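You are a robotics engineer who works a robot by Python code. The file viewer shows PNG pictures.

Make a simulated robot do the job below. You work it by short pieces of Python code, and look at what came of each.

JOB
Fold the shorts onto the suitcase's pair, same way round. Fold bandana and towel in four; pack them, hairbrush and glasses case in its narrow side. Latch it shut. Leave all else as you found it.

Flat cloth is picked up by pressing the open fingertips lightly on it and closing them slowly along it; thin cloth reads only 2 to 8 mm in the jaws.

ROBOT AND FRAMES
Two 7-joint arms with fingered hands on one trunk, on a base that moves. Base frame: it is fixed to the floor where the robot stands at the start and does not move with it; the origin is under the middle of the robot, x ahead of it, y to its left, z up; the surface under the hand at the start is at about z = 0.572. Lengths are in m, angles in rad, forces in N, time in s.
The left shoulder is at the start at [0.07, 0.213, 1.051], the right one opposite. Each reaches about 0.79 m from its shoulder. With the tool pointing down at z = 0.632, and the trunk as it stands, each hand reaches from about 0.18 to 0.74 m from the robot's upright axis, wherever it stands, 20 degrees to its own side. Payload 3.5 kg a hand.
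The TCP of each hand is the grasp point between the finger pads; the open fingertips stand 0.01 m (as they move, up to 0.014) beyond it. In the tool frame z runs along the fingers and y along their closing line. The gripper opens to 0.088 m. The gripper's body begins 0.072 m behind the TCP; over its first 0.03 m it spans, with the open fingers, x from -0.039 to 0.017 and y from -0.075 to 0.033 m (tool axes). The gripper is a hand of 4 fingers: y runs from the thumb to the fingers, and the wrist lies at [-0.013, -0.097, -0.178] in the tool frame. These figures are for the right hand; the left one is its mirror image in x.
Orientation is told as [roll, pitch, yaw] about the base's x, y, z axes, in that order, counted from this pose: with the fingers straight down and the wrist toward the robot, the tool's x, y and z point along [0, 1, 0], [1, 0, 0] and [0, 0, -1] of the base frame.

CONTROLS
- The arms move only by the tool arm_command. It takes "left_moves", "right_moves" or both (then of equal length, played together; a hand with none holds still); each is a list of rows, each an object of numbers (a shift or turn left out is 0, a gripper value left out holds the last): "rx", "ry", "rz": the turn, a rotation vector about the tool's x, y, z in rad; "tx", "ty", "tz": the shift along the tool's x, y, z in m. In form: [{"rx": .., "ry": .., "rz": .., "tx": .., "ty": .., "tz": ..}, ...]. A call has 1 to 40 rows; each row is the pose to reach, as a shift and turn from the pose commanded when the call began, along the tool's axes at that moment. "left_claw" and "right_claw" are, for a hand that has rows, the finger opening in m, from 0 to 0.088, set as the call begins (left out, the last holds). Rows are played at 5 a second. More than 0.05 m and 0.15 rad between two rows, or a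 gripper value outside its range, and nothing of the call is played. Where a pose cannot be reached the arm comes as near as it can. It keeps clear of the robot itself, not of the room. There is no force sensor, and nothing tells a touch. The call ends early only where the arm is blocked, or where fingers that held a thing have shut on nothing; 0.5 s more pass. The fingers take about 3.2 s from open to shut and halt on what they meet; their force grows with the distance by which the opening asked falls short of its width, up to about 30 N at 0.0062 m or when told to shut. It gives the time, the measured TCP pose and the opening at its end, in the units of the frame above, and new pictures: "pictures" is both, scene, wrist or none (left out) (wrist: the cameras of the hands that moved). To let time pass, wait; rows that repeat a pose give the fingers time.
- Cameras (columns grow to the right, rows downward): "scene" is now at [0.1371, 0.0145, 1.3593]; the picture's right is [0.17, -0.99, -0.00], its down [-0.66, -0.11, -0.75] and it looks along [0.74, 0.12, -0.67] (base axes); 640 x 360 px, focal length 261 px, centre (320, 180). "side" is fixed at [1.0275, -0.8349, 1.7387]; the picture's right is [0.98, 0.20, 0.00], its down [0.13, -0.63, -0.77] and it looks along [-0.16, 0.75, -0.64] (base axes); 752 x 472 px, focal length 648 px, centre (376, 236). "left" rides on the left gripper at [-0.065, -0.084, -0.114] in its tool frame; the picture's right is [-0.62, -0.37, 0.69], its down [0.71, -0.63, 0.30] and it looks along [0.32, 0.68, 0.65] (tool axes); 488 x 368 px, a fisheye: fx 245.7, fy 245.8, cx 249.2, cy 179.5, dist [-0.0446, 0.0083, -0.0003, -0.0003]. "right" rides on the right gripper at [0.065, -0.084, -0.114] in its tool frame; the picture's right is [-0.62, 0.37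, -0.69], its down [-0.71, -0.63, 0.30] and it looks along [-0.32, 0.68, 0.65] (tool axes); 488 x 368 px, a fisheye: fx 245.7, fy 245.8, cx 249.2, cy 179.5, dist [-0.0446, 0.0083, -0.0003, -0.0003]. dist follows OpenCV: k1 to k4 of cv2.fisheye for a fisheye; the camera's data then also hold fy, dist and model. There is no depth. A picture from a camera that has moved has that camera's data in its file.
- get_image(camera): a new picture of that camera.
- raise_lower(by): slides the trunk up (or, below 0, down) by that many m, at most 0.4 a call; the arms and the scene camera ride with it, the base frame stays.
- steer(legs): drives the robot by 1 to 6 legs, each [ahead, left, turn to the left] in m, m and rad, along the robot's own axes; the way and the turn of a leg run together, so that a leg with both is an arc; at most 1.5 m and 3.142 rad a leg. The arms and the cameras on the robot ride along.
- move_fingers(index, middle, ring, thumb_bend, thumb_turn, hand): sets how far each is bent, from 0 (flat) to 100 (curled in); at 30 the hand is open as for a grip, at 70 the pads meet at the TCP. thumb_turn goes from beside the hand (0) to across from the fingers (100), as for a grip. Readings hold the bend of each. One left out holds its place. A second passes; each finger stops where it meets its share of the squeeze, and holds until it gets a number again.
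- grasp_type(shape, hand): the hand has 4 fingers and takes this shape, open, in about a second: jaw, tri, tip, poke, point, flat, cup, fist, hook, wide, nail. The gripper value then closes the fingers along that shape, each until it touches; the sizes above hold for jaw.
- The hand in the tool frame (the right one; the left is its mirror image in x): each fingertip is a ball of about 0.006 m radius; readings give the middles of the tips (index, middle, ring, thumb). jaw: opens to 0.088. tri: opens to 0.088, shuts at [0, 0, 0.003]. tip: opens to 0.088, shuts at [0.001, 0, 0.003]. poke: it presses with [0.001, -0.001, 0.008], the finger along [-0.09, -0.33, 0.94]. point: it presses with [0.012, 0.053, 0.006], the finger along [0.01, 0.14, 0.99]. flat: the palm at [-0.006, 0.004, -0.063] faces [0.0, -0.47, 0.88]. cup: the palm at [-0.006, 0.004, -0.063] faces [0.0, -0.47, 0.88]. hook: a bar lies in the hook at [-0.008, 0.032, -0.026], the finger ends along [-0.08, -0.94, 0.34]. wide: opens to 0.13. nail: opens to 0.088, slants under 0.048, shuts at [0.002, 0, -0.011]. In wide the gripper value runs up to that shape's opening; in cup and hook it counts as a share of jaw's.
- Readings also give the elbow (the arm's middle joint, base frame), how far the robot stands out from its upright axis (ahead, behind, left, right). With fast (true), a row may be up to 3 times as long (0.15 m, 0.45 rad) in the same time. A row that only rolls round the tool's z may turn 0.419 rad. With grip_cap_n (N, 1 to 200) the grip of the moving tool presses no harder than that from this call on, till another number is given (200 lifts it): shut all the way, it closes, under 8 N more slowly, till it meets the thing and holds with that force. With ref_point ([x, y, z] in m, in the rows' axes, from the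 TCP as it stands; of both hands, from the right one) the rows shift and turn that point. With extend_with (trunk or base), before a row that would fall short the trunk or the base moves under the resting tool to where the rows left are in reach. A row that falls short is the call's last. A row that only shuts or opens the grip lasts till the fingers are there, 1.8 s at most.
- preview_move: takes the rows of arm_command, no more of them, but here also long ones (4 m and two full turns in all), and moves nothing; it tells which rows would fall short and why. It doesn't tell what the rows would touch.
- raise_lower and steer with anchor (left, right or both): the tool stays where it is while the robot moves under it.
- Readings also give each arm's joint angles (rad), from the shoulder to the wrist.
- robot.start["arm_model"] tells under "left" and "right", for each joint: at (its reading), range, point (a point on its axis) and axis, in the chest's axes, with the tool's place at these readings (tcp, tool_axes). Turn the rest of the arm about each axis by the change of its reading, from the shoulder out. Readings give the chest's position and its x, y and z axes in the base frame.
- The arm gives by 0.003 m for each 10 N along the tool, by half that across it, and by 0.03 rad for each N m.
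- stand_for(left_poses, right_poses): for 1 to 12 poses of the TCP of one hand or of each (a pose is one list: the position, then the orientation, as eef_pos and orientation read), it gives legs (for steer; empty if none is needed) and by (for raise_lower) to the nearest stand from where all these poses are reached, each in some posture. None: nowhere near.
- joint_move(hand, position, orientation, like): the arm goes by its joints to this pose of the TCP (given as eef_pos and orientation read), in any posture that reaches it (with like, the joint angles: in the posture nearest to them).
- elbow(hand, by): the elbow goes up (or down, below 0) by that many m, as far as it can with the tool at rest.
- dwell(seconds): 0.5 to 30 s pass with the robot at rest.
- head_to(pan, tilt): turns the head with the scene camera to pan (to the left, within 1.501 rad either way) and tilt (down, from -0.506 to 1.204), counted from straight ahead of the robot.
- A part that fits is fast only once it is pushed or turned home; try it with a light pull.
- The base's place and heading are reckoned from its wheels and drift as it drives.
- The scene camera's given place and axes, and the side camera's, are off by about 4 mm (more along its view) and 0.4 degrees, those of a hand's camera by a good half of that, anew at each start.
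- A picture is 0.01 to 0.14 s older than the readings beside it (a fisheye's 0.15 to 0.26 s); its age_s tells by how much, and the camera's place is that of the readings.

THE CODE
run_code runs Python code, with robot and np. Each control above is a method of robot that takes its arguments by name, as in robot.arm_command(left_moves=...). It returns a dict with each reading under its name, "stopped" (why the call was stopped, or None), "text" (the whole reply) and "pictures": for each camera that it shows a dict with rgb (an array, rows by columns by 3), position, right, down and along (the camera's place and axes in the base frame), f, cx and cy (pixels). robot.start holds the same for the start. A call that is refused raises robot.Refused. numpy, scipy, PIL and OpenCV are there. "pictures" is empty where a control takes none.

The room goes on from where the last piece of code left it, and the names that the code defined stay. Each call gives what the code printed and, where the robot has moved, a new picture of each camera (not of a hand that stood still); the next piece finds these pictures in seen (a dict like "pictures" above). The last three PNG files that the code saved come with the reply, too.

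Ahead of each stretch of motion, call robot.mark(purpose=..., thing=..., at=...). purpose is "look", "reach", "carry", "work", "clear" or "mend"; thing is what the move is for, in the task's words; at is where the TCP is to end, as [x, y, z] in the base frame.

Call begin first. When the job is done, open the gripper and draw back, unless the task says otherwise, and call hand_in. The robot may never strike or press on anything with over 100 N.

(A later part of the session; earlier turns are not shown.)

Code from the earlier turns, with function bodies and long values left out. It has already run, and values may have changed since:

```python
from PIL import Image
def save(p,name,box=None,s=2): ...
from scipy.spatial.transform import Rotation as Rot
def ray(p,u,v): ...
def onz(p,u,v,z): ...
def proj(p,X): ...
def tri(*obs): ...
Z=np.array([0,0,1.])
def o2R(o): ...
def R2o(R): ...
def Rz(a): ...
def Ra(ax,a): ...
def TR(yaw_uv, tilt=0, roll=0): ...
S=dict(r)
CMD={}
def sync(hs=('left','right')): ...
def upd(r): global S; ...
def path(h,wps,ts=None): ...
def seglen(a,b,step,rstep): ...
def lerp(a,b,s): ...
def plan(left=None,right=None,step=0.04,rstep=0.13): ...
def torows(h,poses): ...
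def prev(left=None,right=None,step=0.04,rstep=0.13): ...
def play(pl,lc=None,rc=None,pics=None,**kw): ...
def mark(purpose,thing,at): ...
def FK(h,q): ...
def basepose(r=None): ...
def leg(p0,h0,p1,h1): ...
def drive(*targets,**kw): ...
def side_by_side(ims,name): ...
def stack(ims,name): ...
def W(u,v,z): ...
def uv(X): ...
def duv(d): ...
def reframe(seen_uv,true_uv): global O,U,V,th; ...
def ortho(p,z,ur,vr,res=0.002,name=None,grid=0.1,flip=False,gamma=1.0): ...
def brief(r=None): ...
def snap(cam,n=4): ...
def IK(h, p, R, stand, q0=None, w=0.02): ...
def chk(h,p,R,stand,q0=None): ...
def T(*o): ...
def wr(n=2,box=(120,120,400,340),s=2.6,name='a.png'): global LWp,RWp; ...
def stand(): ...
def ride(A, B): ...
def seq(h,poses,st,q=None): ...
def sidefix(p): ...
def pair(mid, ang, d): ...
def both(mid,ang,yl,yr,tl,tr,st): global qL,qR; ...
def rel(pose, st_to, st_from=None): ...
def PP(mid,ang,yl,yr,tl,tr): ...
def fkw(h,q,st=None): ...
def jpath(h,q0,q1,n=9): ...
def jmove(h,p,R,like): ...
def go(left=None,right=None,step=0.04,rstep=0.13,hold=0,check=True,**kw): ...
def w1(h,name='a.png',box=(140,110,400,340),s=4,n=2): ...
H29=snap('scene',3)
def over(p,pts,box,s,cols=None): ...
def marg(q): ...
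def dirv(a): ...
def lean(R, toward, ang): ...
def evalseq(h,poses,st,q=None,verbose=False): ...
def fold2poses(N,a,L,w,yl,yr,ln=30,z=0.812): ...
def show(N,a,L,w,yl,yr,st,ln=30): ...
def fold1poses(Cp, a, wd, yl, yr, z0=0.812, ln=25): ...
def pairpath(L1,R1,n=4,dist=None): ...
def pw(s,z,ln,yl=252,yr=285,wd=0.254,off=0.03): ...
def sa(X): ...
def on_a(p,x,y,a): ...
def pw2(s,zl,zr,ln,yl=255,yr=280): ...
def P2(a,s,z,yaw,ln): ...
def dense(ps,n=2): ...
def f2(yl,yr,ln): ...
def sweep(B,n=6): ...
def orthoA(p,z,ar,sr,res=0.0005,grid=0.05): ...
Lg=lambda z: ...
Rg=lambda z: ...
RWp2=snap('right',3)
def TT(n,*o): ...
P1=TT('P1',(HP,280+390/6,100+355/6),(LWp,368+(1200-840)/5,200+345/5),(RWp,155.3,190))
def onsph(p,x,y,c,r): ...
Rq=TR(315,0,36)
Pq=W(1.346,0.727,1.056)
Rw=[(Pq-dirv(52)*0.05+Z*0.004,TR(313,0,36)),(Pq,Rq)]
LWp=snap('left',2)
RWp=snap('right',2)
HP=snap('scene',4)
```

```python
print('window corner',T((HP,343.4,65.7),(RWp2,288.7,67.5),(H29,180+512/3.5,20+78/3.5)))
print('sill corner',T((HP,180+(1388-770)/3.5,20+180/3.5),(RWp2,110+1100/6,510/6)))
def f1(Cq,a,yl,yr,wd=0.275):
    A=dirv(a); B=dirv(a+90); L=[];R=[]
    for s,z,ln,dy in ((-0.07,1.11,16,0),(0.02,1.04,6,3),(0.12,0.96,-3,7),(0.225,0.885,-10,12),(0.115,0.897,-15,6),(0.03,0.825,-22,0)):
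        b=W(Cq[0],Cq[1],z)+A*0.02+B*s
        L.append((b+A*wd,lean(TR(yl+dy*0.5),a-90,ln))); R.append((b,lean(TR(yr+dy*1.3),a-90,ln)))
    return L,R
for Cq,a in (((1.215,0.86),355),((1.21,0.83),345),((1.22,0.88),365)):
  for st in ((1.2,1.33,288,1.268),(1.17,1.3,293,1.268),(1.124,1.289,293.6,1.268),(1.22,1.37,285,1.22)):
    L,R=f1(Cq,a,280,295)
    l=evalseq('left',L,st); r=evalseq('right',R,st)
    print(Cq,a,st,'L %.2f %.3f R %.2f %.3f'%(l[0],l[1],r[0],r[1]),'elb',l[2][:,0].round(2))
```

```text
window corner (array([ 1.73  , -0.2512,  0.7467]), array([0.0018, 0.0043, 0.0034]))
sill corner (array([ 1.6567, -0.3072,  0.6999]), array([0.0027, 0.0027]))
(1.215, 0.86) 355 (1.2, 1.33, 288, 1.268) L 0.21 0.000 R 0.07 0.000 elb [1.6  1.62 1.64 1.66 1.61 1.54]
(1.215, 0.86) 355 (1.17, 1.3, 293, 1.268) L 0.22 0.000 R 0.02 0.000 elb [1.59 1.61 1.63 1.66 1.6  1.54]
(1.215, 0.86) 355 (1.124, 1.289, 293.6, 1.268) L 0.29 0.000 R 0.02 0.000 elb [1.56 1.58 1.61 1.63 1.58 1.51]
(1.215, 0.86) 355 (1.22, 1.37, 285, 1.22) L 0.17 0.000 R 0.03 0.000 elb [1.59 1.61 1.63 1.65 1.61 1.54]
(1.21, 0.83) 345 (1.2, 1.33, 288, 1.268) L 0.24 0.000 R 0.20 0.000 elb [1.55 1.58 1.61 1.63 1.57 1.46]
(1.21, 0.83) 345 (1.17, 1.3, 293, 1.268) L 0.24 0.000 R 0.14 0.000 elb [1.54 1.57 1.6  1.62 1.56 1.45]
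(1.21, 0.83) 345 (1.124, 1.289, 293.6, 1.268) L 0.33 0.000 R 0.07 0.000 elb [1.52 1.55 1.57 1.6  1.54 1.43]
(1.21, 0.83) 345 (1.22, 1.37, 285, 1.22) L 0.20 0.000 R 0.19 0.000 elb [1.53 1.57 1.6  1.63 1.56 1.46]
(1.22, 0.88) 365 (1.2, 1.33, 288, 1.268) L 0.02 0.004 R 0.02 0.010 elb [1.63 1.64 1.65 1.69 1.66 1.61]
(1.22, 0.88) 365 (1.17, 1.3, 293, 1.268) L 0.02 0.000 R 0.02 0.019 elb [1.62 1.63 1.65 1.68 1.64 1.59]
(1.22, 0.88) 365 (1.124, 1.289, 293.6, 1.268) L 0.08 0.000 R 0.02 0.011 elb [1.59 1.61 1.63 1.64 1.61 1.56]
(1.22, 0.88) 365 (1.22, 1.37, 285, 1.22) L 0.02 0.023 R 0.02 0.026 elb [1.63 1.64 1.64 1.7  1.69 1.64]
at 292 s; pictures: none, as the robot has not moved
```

```python
a1=342; A1=dirv(a1); Bk=dirv(a1+90); Cp=W(1.21,0.845,0)
def pw(s,z,ln,yl=278,yr=295,wd=0.276,off=0.022):
    b=Cp+A1*off+Bk*s+Z*z
    return (b+A1*wd,lean(TR(yl),a1-90,ln)),(b,lean(TR(yr),a1-90,ln))
L1,R1=pw(-0.085,1.19,18,272,290)
Lw,Rw=pairpath(L1,R1,6)
seq('left',Lw[::2]+Lw[-1:],stand()); seq('right',Rw[::2]+Rw[-1:],stand())
mark('work','towel',R1[0])
go(left=Lw,right=Rw,step=0.022,rstep=0.1); brief()
HP=snap('scene',1); RWp=snap('right',1); LWp=snap('left',1)
save(HP,'a.png',box=(220,50,480,280),s=4)
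side_by_side([Image.fromarray((255*(p['rgb']/255.)**0.75).astype('u1')).resize((854,644),Image.LANCZOS) for p in (LWp,RWp)],'b.png')
```

```text
left [1.415 0.735 1.321] err 0.000 0.00 q [ 2.43  0.4   1.05  1.56  0.69  0.03 -0.6 ] elb [1.51 1.16 1.47]
left [1.454 0.706 1.282] err 0.000 0.00 q [ 2.3   0.4   1.    1.39  0.58 -0.06 -0.71] elb [1.52 1.14 1.44]
left [1.47  0.681 1.223] err 0.000 0.00 q [ 2.15  0.36  0.96  1.25  0.49 -0.11 -0.77] elb [1.52 1.11 1.41]
left [1.467 0.672 1.19 ] err 0.000 0.00 q [ 2.07  0.33  0.95  1.2   0.46 -0.12 -0.78] elb [1.52 1.1  1.39]
right [1.31  0.734 1.064] err 0.000 0.00 q [ 2.04  0.47  0.73  1.62  0.16 -0.09 -0.41] elb [0.95 0.86 1.37]
right [1.249 0.748 1.101] err 0.000 0.00 q [ 2.34  0.47  0.66  1.96  0.45  0.19 -0.26] elb [0.93 0.9  1.44]
right [1.212 0.756 1.158] err 0.000 0.00 q [2.58 0.29 0.68 2.11 0.78 0.23 0.03] elb [0.97 0.95 1.5 ]
right [1.205 0.757 1.19 ] err 0.000 0.00 q [2.66 0.16 0.71 2.11 0.93 0.16 0.14] elb [0.99 0.98 1.52]
t 294.7 stopped None base [1.1239 1.2891] 293.6 chest z 1.2683
  left [1.4682 0.6741 1.1898] err [ 1.   2.  -0.2] rot err 0.1 open 0.0 elb [1.52 1.1  1.4 ] q [2.093, 0.332, 0.929, 1.21, 0.436, -0.127, -0.766]
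  right [1.2065 0.7583 1.1911] err [1.9 0.9 1.1] rot err 0.4 open 0.0 elb [0.99 0.99 1.52] q [2.66, 0.159, 0.728, 2.098, 0.951, 0.162, 0.136]
at 295 s; pictures: scene, right, left, side, a.png, b.png
```

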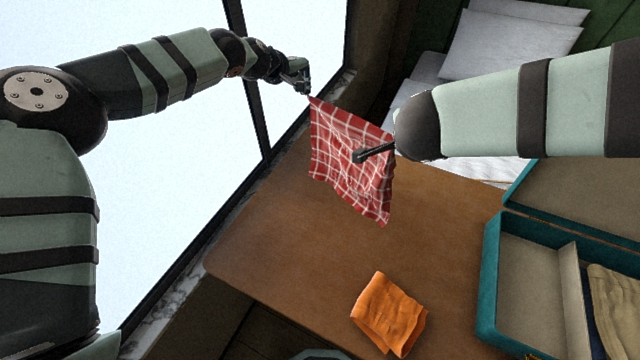

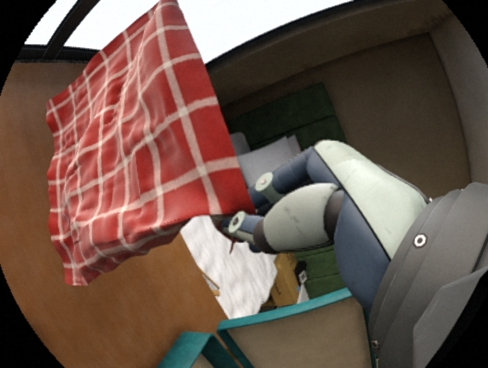

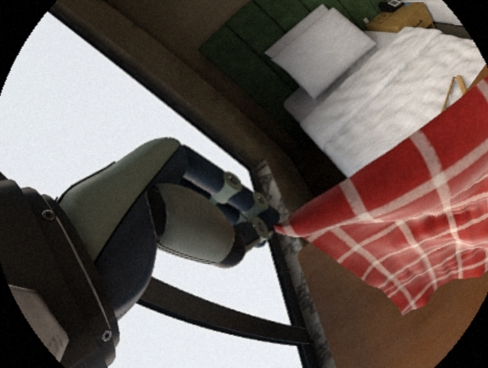

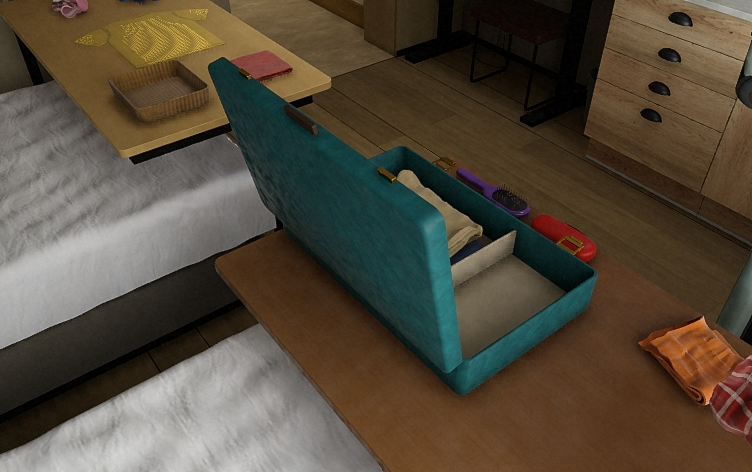

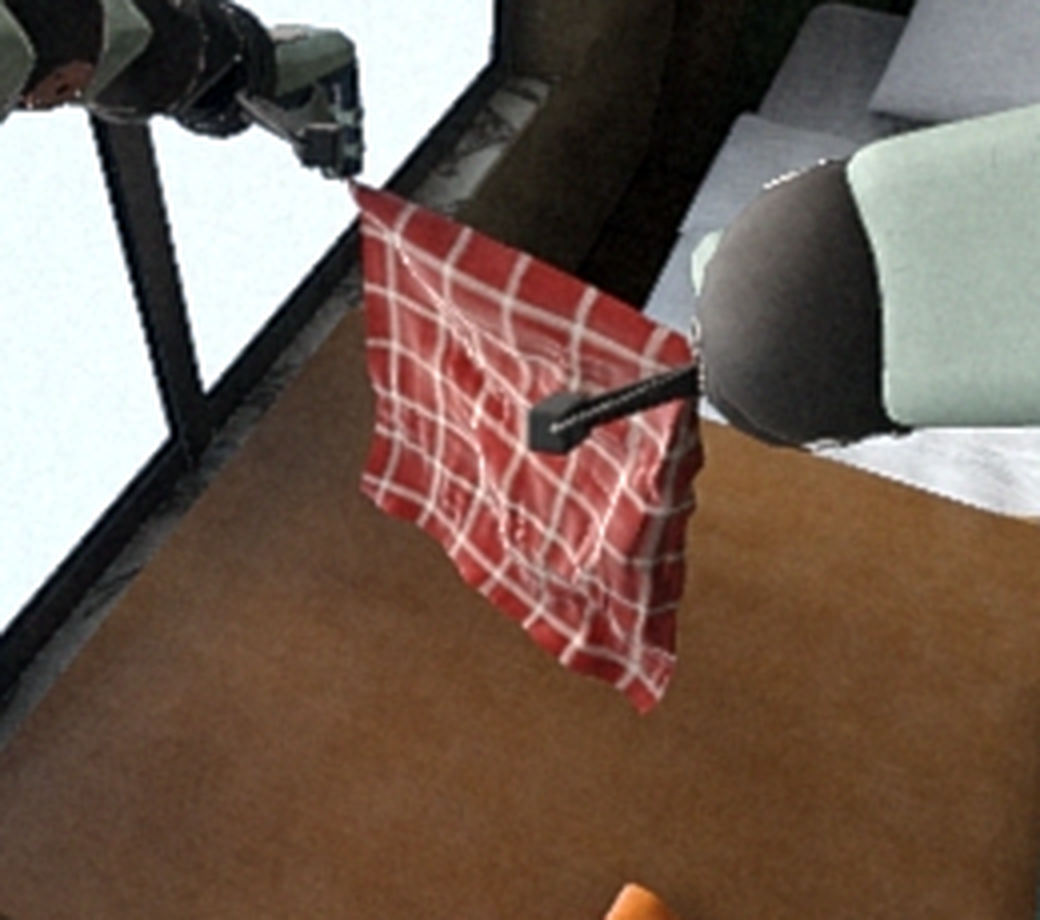

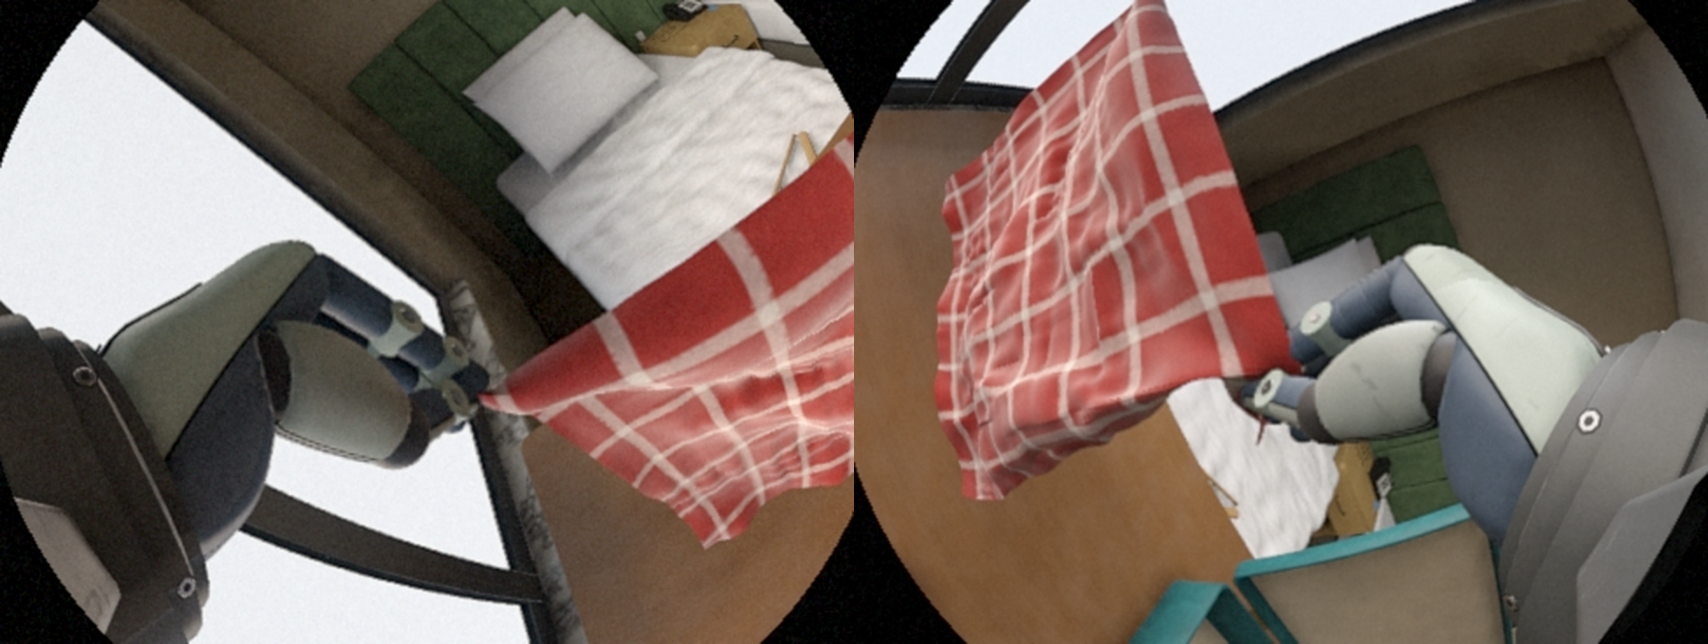

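```python
print('BL',T((HP,310.3,172.5),(LWp,403.4,313)),'BR',T((HP,381.3,228.5),(RWp,62.3,283)))
key=[(-0.072,1.118,14,274,292),(0.01,1.055,6,278,298),(0.115,0.97,-4,283,306),(0.24,0.888,-13,288,316)]
Lw=[pw(*k)[0] for k in key]; Rw=[pw(*k)[1] for k in key]
seq('left',Lw,stand()); seq('right',Rw,stand())
r=prev(Lw,Rw)
```

```text
BL (array([1.4512, 0.7033, 0.9129]), array([0.0039, 0.0039])) BR (array([1.1817, 0.7903, 0.9067]), array([0.0033, 0.0033]))
left [1.471 0.684 1.118] err 0.000 0.00 q [ 1.99  0.33  0.89  1.26  0.42 -0.03 -0.75] elb [1.52 1.09 1.37]
left [1.497 0.762 1.055] err 0.000 0.00 q [ 2.02  0.47  0.81  1.54  0.5   0.1  -0.71] elb [1.56 1.12 1.37]
left [1.529 0.862 0.97 ] err 0.000 0.00 q [ 1.99  0.59  0.68  1.77  0.55  0.27 -0.67] elb [1.58 1.14 1.35]
left [1.568 0.981 0.888] err 0.000 0.00 q [ 1.9   0.75  0.51  1.93  0.52  0.47 -0.73] elb [1.61 1.18 1.32]
right [1.209 0.77  1.118] err 0.000 0.00 q [2.5  0.14 0.69 2.15 0.89 0.31 0.2 ] elb [1.01 0.95 1.49]
right [1.234 0.848 1.055] err 0.000 0.00 q [2.38 0.05 0.76 2.26 0.86 0.4  0.35] elb [1.05 0.94 1.47]
right [1.266 0.948 0.97 ] err 0.000 0.00 q [ 2.13 -0.15  0.8   2.28  0.8   0.59  0.48] elb [1.12 0.93 1.41]
right [1.305 1.066 0.888] err 0.000 0.00 q [ 1.79 -0.38  0.79  2.14  0.76  0.8   0.46] elb [1.18 0.95 1.31]
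every row is in reach
left fingertips at the last pose, as now bent (base frame): [[1.753, -0.336, 0.884], [1.768, -0.337, 0.889], [1.779, -0.347, 0.89], [1.76, -0.336, 0.889]]
right fingertips at the last pose, as now bent (base frame): [[1.633, -0.097, 0.885], [1.618, -0.094, 0.883], [1.604, -0.096, 0.882], [1.626, -0.093, 0.886]]
at 297 s; pictures: scene, side
```

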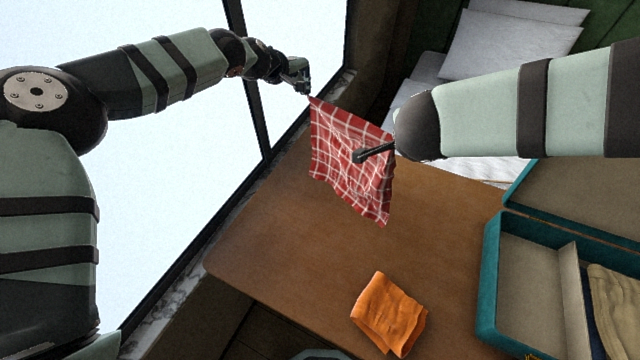

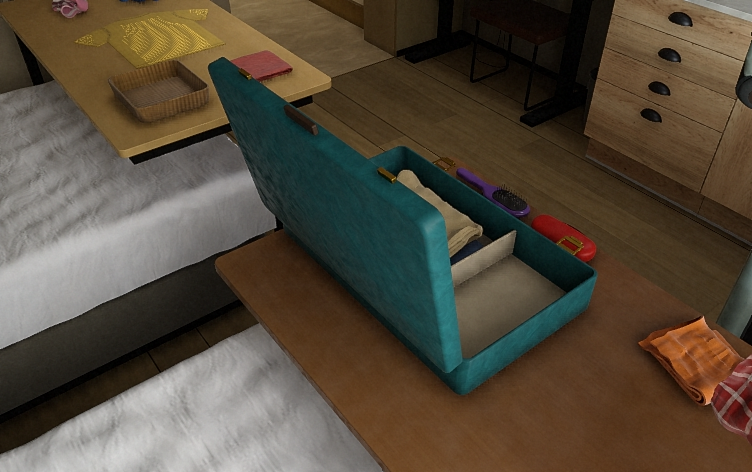

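```python
key=[(-0.072,1.118,14,276,294),(0.01,1.055,6,282,302),(0.115,0.97,-4,289,313),(0.235,0.888,-13,296,326)]
Lw=[pw(*k)[0] for k in key]; Rw=[pw(*k)[1] for k in key]
seq('left',Lw,stand()); seq('right',Rw,stand())
mark('work','towel',Rw[-1][0])
go(left=Lw,right=Rw,step=0.025); brief()
HP=snap('scene',3); RWp=snap('right',2); LWp=snap('left',2)
side_by_side([orthoA(p,0.801,(-0.08,0.38),(-0.1,0.28),0.0008) for p in (HP,LWp,RWp)],'a.png')
side_by_side([Image.fromarray((255*(p['rgb']/255.)**0.75).astype('u1')).resize((854,644),Image.LANCZOS) for p in (LWp,RWp)],'b.png')
```

```text
left [1.471 0.684 1.118] err 0.000 0.00 q [ 2.    0.32  0.89  1.26  0.45 -0.01 -0.72] elb [1.52 1.09 1.37]
left [1.497 0.762 1.055] err 0.000 0.00 q [ 2.02  0.45  0.82  1.55  0.54  0.14 -0.63] elb [1.55 1.12 1.37]
left [1.529 0.862 0.97 ] err 0.000 0.00 q [ 1.98  0.56  0.7   1.78  0.63  0.32 -0.54] elb [1.58 1.14 1.35]
left [1.566 0.976 0.888] err 0.000 0.00 q [ 1.88  0.68  0.55  1.93  0.64  0.52 -0.5 ] elb [1.6  1.16 1.32]
right [1.209 0.77  1.118] err 0.000 0.00 q [2.5  0.16 0.68 2.16 0.87 0.32 0.15] elb [1.01 0.95 1.49]
right [1.234 0.848 1.055] err 0.000 0.00 q [2.38 0.09 0.75 2.27 0.81 0.42 0.24] elb [1.04 0.93 1.47]
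right [1.266 0.948 0.97 ] err 0.000 0.00 q [ 2.11 -0.06  0.78  2.29  0.7   0.64  0.24] elb [1.1  0.91 1.4 ]
right [1.304 1.062 0.888] err 0.000 0.00 q [ 1.79 -0.26  0.71  2.16  0.44  0.85  0.02] elb [1.16 0.92 1.31]
t 301.4 stopped None base [1.1239 1.2891] 293.6 chest z 1.2681
  left [1.5673 0.9782 0.8878] err [ 1.3  1.8 -0.2] rot err 0.4 open 0.0 elb [1.6  1.17 1.31] q [1.864, 0.723, 0.595, 1.93, 0.667, 0.541, -0.527]
  right [1.3048 1.0617 0.8874] err [ 1.2  0.  -0.6] rot err 0.2 open 0.0 elb [1.14 0.91 1.29] q [1.731, -0.182, 0.773, 2.154, 0.513, 0.857, -0.054]
at 303 s; pictures: scene, right, left, side, a.png, b.png
```

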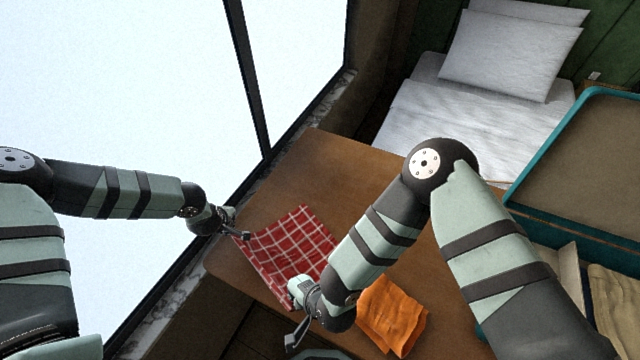

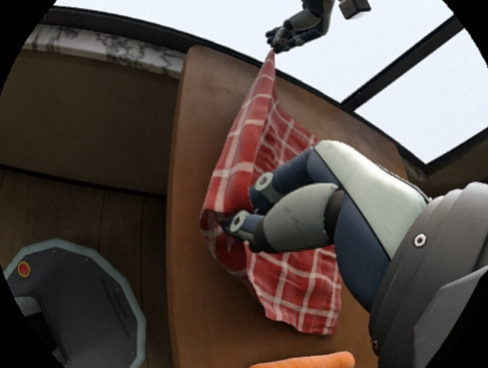

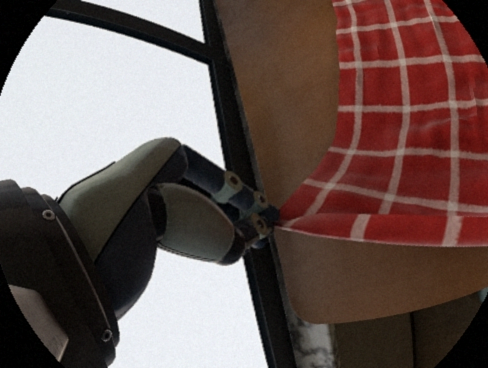

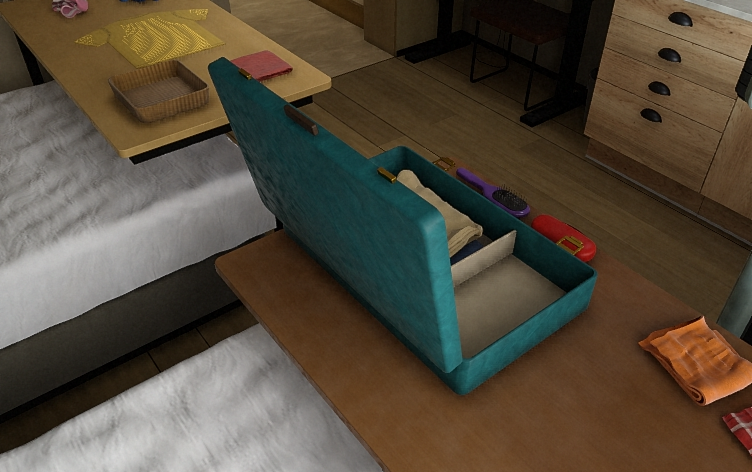

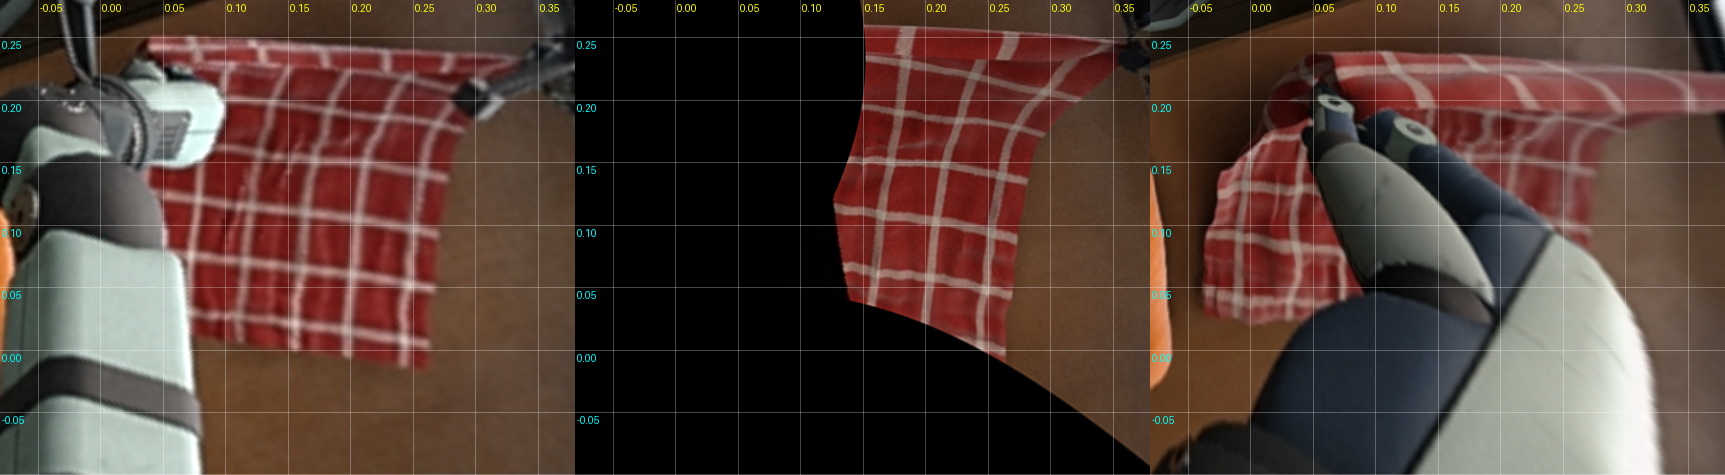

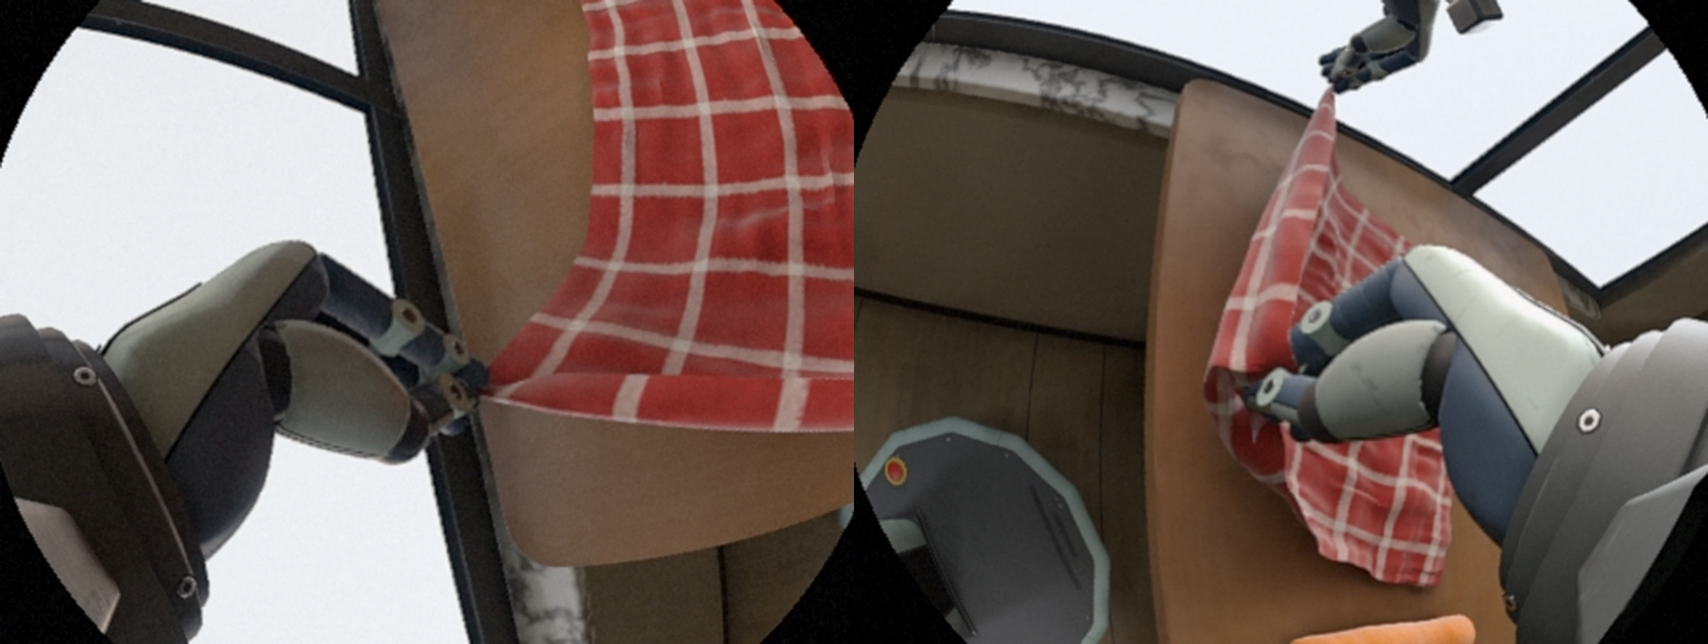

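```python
SP=sidefix(snap('side',4))
Cr=Cp+A1*-0.039+Bk*0.026; Cl=Cp+A1*0.262+Bk*-0.014
print('side view of right corner',sa(onz(SP,724,415.5,0.801)))
d_=duv(Cl-Cr); a1=np.degrees(np.arctan2(d_[1],d_[0]))%360; A1=dirv(a1); Bk=dirv(a1+90); Cp=Cr.copy(); print(a1,uv(Cp),np.linalg.norm(d_),sa(CMD['left'][0]),sa(CMD['right'][0]))
def P1f(a,s,z,yaw,ln): return (Cp+A1*a+Bk*s+Z*z,lean(TR(yaw),a1-90,ln))
Lw=[P1f(0.303,0.19,0.925,290,-12),P1f(0.301,0.12,0.93,283,-13),P1f(0.30,0.06,0.893,277,-15),P1f(0.299,0.035,0.866,274,-16)]
Rw=[P1f(0.029,0.17,0.908,316,-14),P1f(0.027,0.115,0.91,303,-17),P1f(0.026,0.072,0.878,291,-21),P1f(0.025,0.054,0.86,283,-24)]
seq('left',Lw+[P1f(0.299,0.008,0.818,272,-18),P1f(0.299,-0.02,0.85,272,-10)],stand()); seq('right',Rw,stand())
mark('work','towel',Rw[-1][0])
go(left=Lw,right=Rw,step=0.025); brief()
HP=snap('scene',3); RWp=snap('right',2); LWp=snap('left',2)
side_by_side([orthoA(p,0.801,(-0.06,0.38),(-0.08,0.22),0.00075) for p in (HP,LWp,RWp)],'a.png')
side_by_side([Image.fromarray((255*(p['rgb']/255.)**0.75).astype('u1')).resize((854,644),Image.LANCZOS) for p in (LWp,RWp)],'b.png')
```

```text
side view of right corner [-0.0476  0.0326  0.801 ]
334.43029494518214 [1.1809 0.8818 0.    ] 0.3036461756716195 [0.3065 0.2516 0.888 ] [0.0329 0.2152 0.888 ]
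left [1.536 0.922 0.925] err 0.000 0.00 q [ 1.91  0.59  0.68  1.87  0.73  0.43 -0.52] elb [1.58 1.14 1.33]
left [1.504 0.86  0.93 ] err 0.000 0.00 q [ 1.86  0.41  0.75  1.65  0.71  0.25 -0.6 ] elb [1.55 1.1  1.33]
left [1.477 0.806 0.893] err 0.000 0.00 q [ 1.71  0.21  0.75  1.31  0.65  0.09 -0.72] elb [1.5  1.05 1.29]
left [1.466 0.784 0.866] err 0.000 0.00 q [ 1.61  0.1   0.73  1.09  0.61 -0.01 -0.79] elb [1.48 1.04 1.26]
left [1.454 0.76  0.818] err 0.000 0.00 q [ 1.39 -0.1   0.61  0.62  0.55 -0.23 -0.84] elb [1.42 1.03 1.19]
left [1.442 0.735 0.85 ] err 0.000 0.00 q [ 1.49 -0.02  0.69  0.79  0.47 -0.12 -0.81] elb [1.44 1.03 1.22]
right [1.28  1.023 0.908] err 0.000 0.00 q [ 1.8  -0.08  0.77  2.24  0.6   0.86  0.14] elb [1.11 0.89 1.32]
right [1.255 0.974 0.91 ] err 0.000 0.00 q [1.84 0.07 0.73 2.24 0.59 0.76 0.22] elb [1.07 0.87 1.33]
right [1.235 0.936 0.878] err 0.000 0.00 q [1.77 0.18 0.66 2.12 0.52 0.66 0.22] elb [1.04 0.85 1.31]
right [1.227 0.92  0.86 ] err 0.000 0.00 q [1.73 0.21 0.65 2.04 0.53 0.58 0.28] elb [1.03 0.85 1.29]
t 307.8 stopped None base [1.1239 1.2891] 293.6 chest z 1.2684
  left [1.4654 0.7844 0.8658] err [-0.3  0.1 -0.2] rot err 0.2 open 0.0 elb [1.48 1.05 1.26] q [1.614, 0.113, 0.731, 1.094, 0.609, -0.007, -0.799]
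  right [1.226  0.92   0.8597] err [-0.8  0.3 -0.3] rot err 0.2 open 0.0 elb [1.03 0.86 1.3 ] q [1.74, 0.206, 0.646, 2.037, 0.522, 0.571, 0.286]
at 309 s; pictures: scene, right, left, side, a.png, b.png
```

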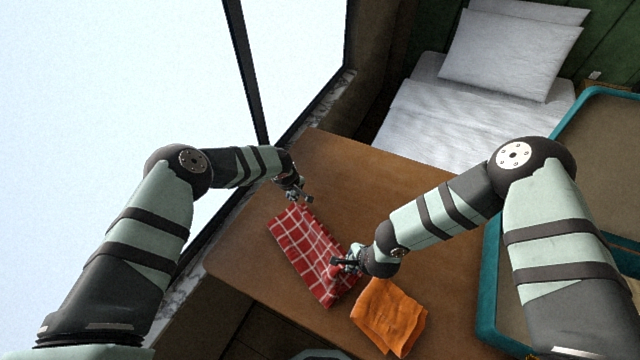

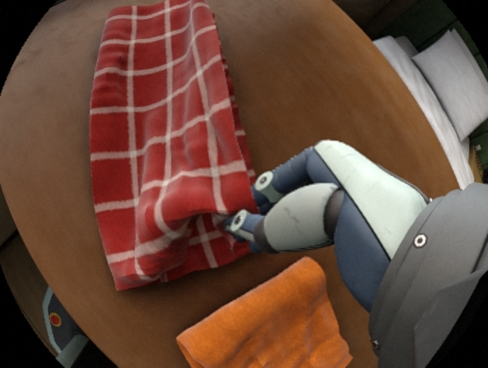

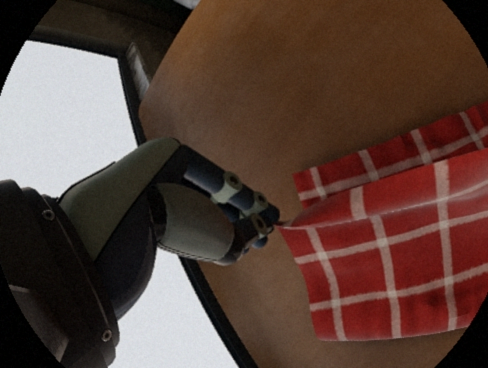

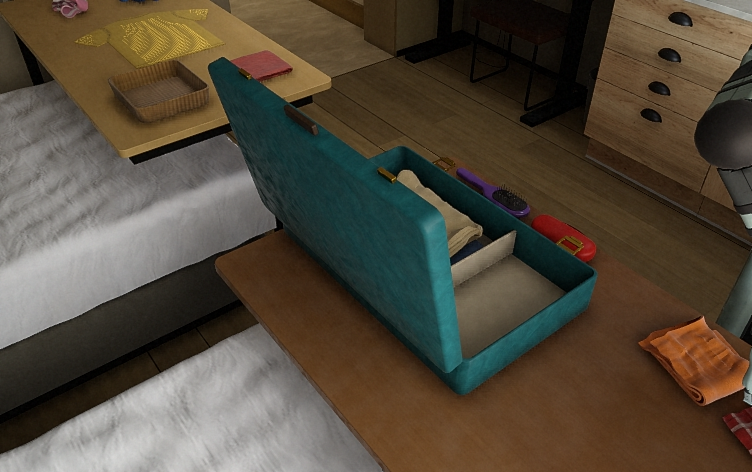

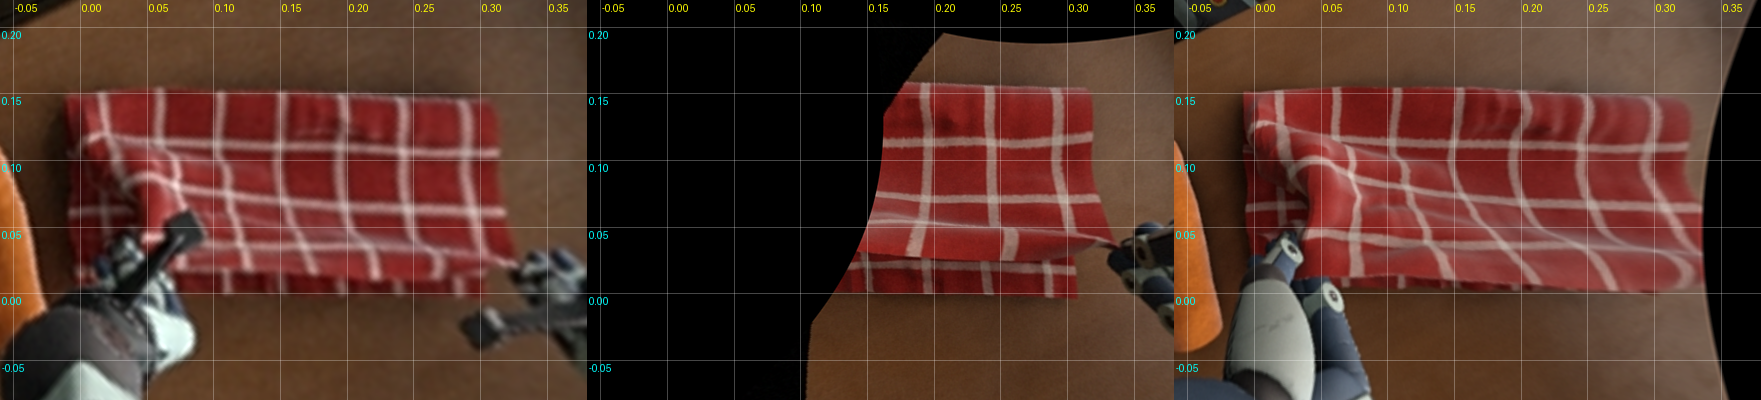

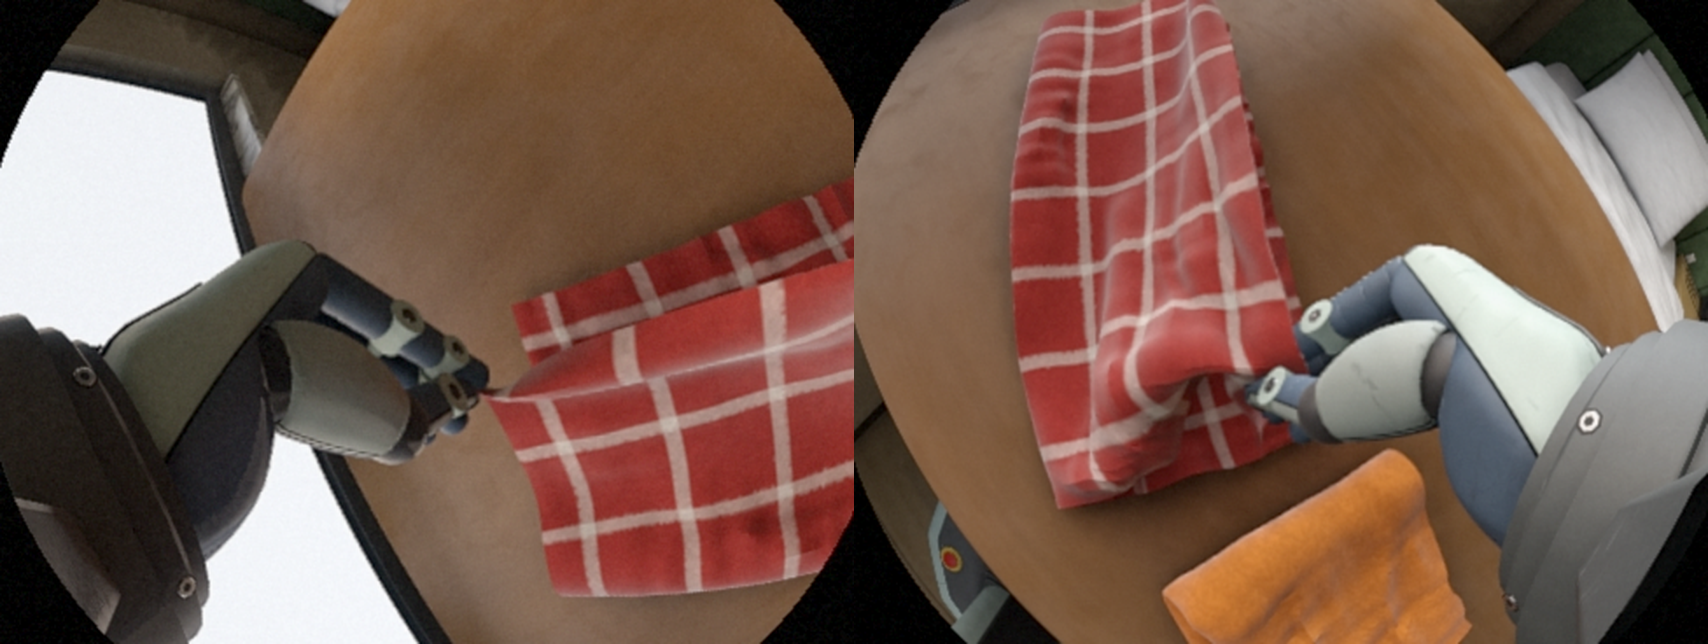

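```python
RWp=snap('right',5); HP=snap('scene',5)
side_by_side([Image.fromarray((255*(RWp['rgb']/255.)**0.75).astype('u1')).crop((100,150,280,310)).resize((990,880),Image.LANCZOS),Image.fromarray(HP['rgb']).crop((305,235,385,320)).resize((800,850),Image.LANCZOS)],'a.png')
for yaw in (255,240,228):
    seq('right',[P1f(0.018,0.04,0.855,yaw,-24),P1f(0.018,0.028,0.823,yaw,-28)],stand())
```

```text
right [1.214 0.91  0.855] err 0.000 0.00 q [1.72 0.08 0.73 1.92 0.87 0.31 0.88] elb [1.07 0.86 1.29]
right [1.209 0.899 0.823] err 0.000 0.00 q [1.64 0.14 0.68 1.81 0.74 0.29 0.72] elb [1.05 0.86 1.27]
right [1.214 0.91  0.855] err 0.000 0.00 q [1.7  0.03 0.78 1.81 0.99 0.12 1.09] elb [1.09 0.87 1.29]
right [1.209 0.899 0.823] err 0.000 0.00 q [1.62 0.08 0.73 1.71 0.88 0.11 0.95] elb [1.07 0.86 1.26]
right [1.214 0.91  0.855] err 0.000 0.00 q [ 1.67 -0.    0.82  1.71  1.08 -0.03  1.21] elb [1.1  0.87 1.28]
right [1.209 0.899 0.823] err 0.000 0.00 q [ 1.59  0.04  0.76  1.6   0.98 -0.04  1.08] elb [1.09 0.87 1.26]
at 312 s; pictures: a.png
```

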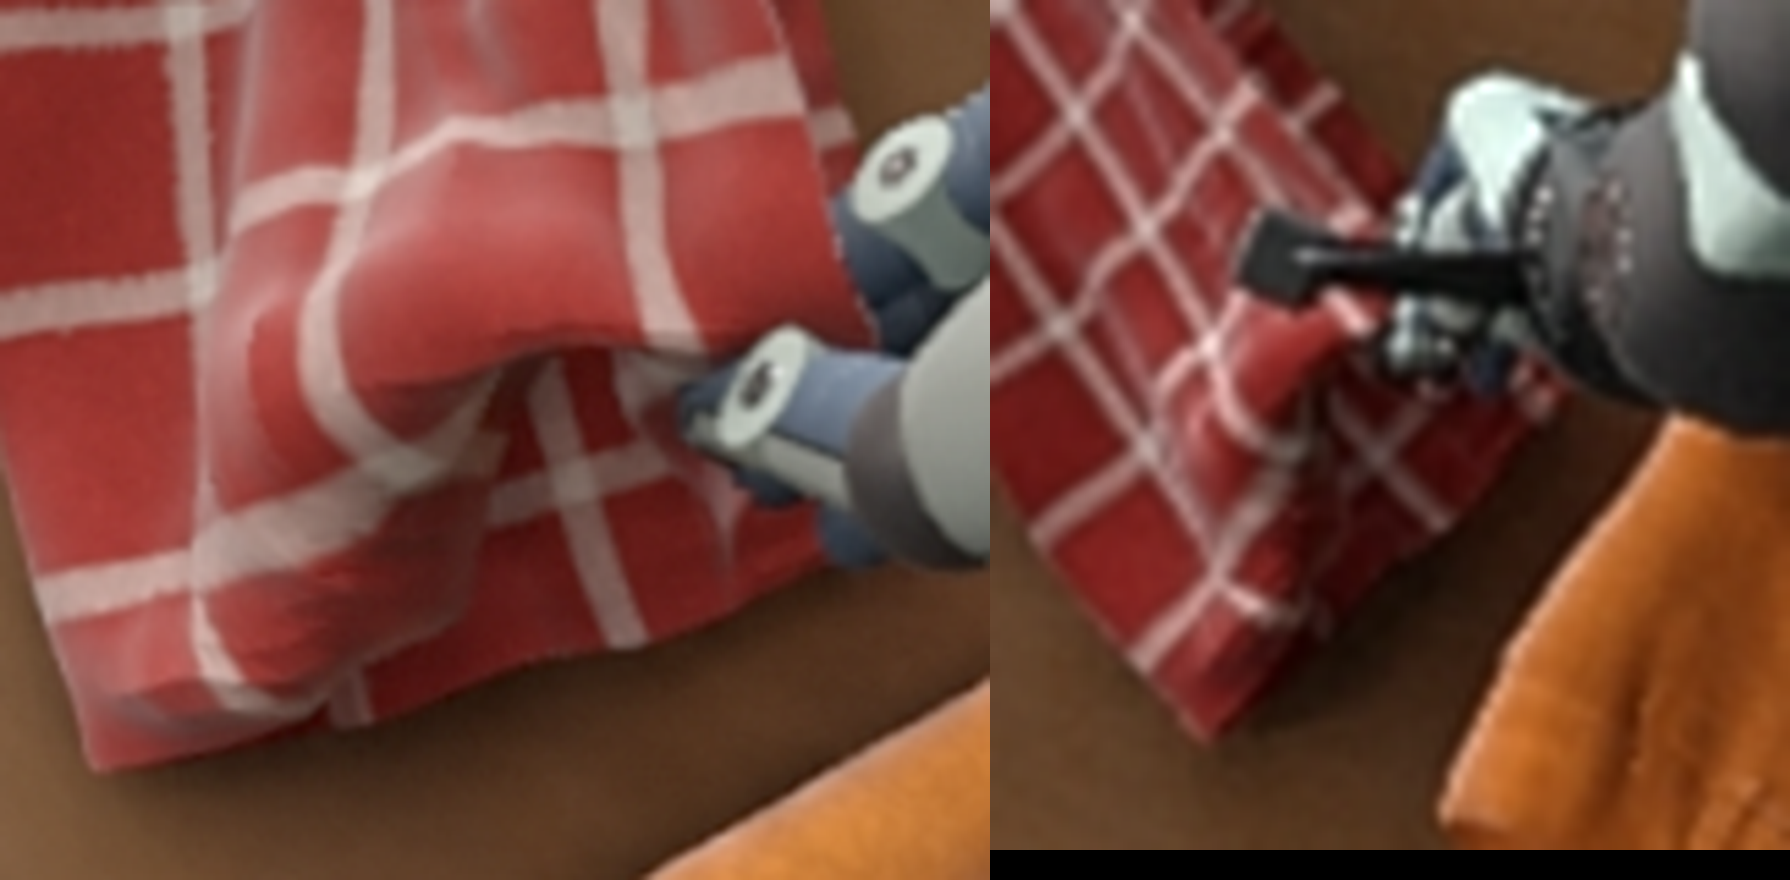

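```python
hT=np.array([np.cos(np.radians(36)),0,np.sin(np.radians(36))]); eT=np.array([np.sin(np.radians(36)),0,-np.cos(np.radians(36))])
def desc(R): 
    f=lambda v:np.round([(R@v)@A1,(R@v)@Bk,(R@v)[2]],2); return f(hT),f(eT)
print('now',desc(CMD['right'][1]))
st=stand(); qr=S['right_joint angles']
for yaw in (240,220,200):
  for roll in (0,-15,-30,-45):
    R=lean(TR(yaw,0,roll),a1-90,-22); p=Cp+A1*0.018+Bk*0.04+Z*0.86
    q,ep,er,el=IK('right',p,R,st,qr); print(yaw,roll,*desc(R),'err %.3f %.2f'%(ep,er),q.round(2),el.round(2))
```

```text
now (array([ 0.63,  0.7 , -0.33]), array([0.46, 0.01, 0.89]))
240 0 [ 0.81  0.16 -0.57] [ 0.59 -0.35  0.73] err 0.000 0.00 [ 1.71 -0.    0.78  1.83  1.02  0.13  1.13] [1.1  0.87 1.29]
240 -15 [ 0.63  0.25 -0.74] [ 0.77 -0.29  0.56] err 0.000 0.00 [ 1.68 -0.12  0.77  1.59  1.12 -0.17  0.88] [1.13 0.89 1.28]
240 -30 [ 0.41  0.31 -0.86] [ 0.91 -0.22  0.35] err 0.000 0.00 [ 1.62 -0.31  0.66  1.26  1.23 -0.47  0.57] [1.17 0.93 1.26]
240 -45 [ 0.16  0.36 -0.92] [ 0.98 -0.13  0.12] err 0.011 0.09 [ 1.49 -0.38  0.64  0.99  1.45 -0.54  0.21] [1.18 0.94 1.22]
220 0 [ 0.74 -0.09 -0.67] [ 0.54 -0.53  0.66] err 0.000 0.00 [ 1.66 -0.04  0.84  1.65  1.15 -0.12  1.31] [1.11 0.88 1.28]
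220 -15 [ 0.57  0.05 -0.82] [ 0.71 -0.53  0.46] err 0.000 0.00 [ 1.61 -0.15  0.79  1.35  1.25 -0.42  0.96] [1.13 0.9  1.26]
220 -30 [ 0.37  0.19 -0.91] [ 0.83 -0.5   0.24] err 0.001 0.01 [ 1.46 -0.38  0.57  0.85  1.45 -0.77  0.46] [1.18 0.94 1.21]
220 -45 [ 0.14  0.31 -0.94] [ 0.9  -0.44 -0.01] err 0.021 0.16 [ 1.45 -0.38  0.5   0.86  1.45 -0.86  0.29] [1.18 0.94 1.21]
200 0 [ 0.58 -0.3  -0.76] [ 0.42 -0.68  0.6 ] err 0.000 0.00 [ 1.59 -0.08  0.89  1.42  1.29 -0.34  1.42] [1.12 0.89 1.26]
200 -15 [ 0.45 -0.12 -0.89] [ 0.55 -0.74  0.38] err 0.000 0.00 [ 1.54 -0.22  0.72  1.09  1.33 -0.7   1.02] [1.15 0.91 1.24]
200 -30 [ 0.29  0.08 -0.95] [ 0.65 -0.75  0.14] err 0.006 0.05 [ 1.55 -0.38  0.26  0.99  0.92 -1.22  1.02] [1.17 0.93 1.24]
200 -45 [ 0.11  0.27 -0.96] [ 0.71 -0.7  -0.11] err 0.000 0.00 [ 1.31 -0.38 -0.17  0.56 -0.2  -1.77  1.74] [1.16 0.94 1.17]
at 312 s; pictures: none, as the robot has not moved
```

```python
def Rhe(hs,es,hy=0):
    h=(Bk*np.cos(np.radians(hy))+A1*np.sin(np.radians(hy)))*np.cos(np.radians(hs))-Z*np.sin(np.radians(hs))
    e0=A1-(A1@h)*h; e0/=np.linalg.norm(e0); up=np.cross(e0,h); up*=np.sign(up[2])
    e=e0*np.cos(np.radians(es))+up*np.sin(np.radians(es))
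    Mw=np.c_[h,e,np.cross(h,e)]; Mt=np.c_[hT,eT,np.cross(hT,eT)]; return Mw@Mt.T
for hs in (25,40):
  for es in (25,40,55):
    for hy in (0,10):
        R=Rhe(hs,es,hy); p=Cp+A1*0.016+Bk*0.04+Z*0.855
        q,ep,er,el=IK('right',p,R,st,qr); print(hs,es,hy,'turn',np.degrees(Rot.from_matrix(R@CMD['right'][1].T).magnitude()).round(0),'y',np.round([R[:,1]@A1,R[:,1]@Bk,R[2,1]],2),'z',np.round([R[:,2]@A1,R[:,2]@Bk,R[2,2]],2),'err %.3f %.2f'%(ep,er),q.round(2),el.round(2))
```

```text
25 25 0 turn 48.0 y [ 0.42 -0.38 -0.82] z [-0.73  0.39 -0.56] err 0.000 0.00 [ 1.69 -0.18  0.47  1.33  0.65 -0.65 -0.14] [1.14 0.9  1.28]
25 25 10 turn 41.0 y [ 0.42 -0.45 -0.79] z [-0.63  0.48 -0.61] err 0.000 0.00 [ 1.7  -0.06  0.57  1.42  0.67 -0.52 -0.04] [1.11 0.88 1.28]
25 40 0 turn 41.0 y [ 0.64 -0.32 -0.69] z [-0.62  0.31 -0.72] err 0.000 0.00 [ 1.76 -0.03  0.57  1.59  0.59 -0.29 -0.21] [1.1  0.88 1.3 ]
25 40 10 turn 33.0 y [ 0.63 -0.42 -0.65] z [-0.52  0.39 -0.76] err 0.000 0.00 [ 1.76  0.06  0.61  1.67  0.59 -0.17 -0.1 ] [1.08 0.87 1.3 ]
25 55 0 turn 39.0 y [ 0.82 -0.24 -0.52] z [-0.46  0.25 -0.85] err 0.000 0.00 [ 1.8   0.09  0.56  1.8   0.45  0.02 -0.33] [1.06 0.86 1.31]
25 55 10 turn 30.0 y [ 0.81 -0.36 -0.46] z [-0.37  0.31 -0.88] err 0.000 0.00 [ 1.79  0.15  0.58  1.87  0.45  0.15 -0.22] [1.05 0.86 1.31]
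40 25 0 turn 47.0 y [ 0.42 -0.58 -0.69] z [-0.73  0.23 -0.64] err 0.000 0.00 [ 1.7  -0.29  0.53  1.37  0.87 -0.49 -0.03] [1.16 0.92 1.28]
40 25 10 turn 41.0 y [ 0.42 -0.63 -0.65] z [-0.65  0.3  -0.7 ] err 0.000 0.00 [ 1.71 -0.19  0.6   1.46  0.87 -0.37  0.08] [1.14 0.9  1.29]
40 40 0 turn 42.0 y [ 0.64 -0.49 -0.59] z [-0.62  0.12 -0.78] err 0.000 0.00 [ 1.77 -0.18  0.61  1.63  0.8  -0.14 -0.05] [1.14 0.9  1.3 ]
40 40 10 turn 35.0 y [ 0.64 -0.56 -0.53] z [-0.54  0.17 -0.83] err 0.000 0.00 [ 1.77 -0.12  0.64  1.71  0.8  -0.03  0.07] [1.12 0.89 1.31]
40 55 0 turn 42.0 y [ 0.82 -0.37 -0.44] z [-0.46  0.02 -0.89] err 0.000 0.00 [ 1.81 -0.09  0.6   1.84  0.69  0.19 -0.12] [1.11 0.89 1.32]
40 55 10 turn 35.0 y [ 0.81 -0.45 -0.37] z [-0.38  0.06 -0.92] err 0.000 0.00 [ 1.8  -0.06  0.61  1.9   0.71  0.31  0.  ] [1.11 0.88 1.31]
at 312 s; pictures: none, as the robot has not moved
```

```python
Rr=Rhe(26,32,-3)
def PS(a,s,z): return Cp+A1*a+Bk*s+Z*z
go(left=[P1f(0.293,0.03,0.862,273,-16)],right=[(PS(0.014,0.044,0.864),Rr)],step=0.02,rstep=0.1); brief()
HP=snap('scene',3); RWp=snap('right',3); LWp=snap('left',2)
side_by_side([Image.fromarray((255*(RWp['rgb']/255.)**0.75).astype('u1')).crop((40,60,320,340)).resize((900,900),Image.LANCZOS),Image.fromarray(HP['rgb']).crop((255,190,385,320)).resize((900,900),Image.LANCZOS)],'a.png')
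```

```text
t 315.2 stopped None base [1.1239 1.2891] 293.6 chest z 1.2686
  left [1.4587 0.7831 0.8628] err [0.5 0.7 0.8] rot err 0.2 open 0.0 elb [1.47 1.04 1.26] q [1.606, 0.094, 0.728, 1.082, 0.602, -0.01, -0.803]
  right [1.213  0.9155 0.864 ] err [0.5 0.  0. ] rot err 0.2 open 0.0 elb [1.12 0.89 1.29] q [1.74, -0.117, 0.592, 1.459, 0.728, -0.475, -0.22]
at 315 s; pictures: scene, right, left, side, a.png
```

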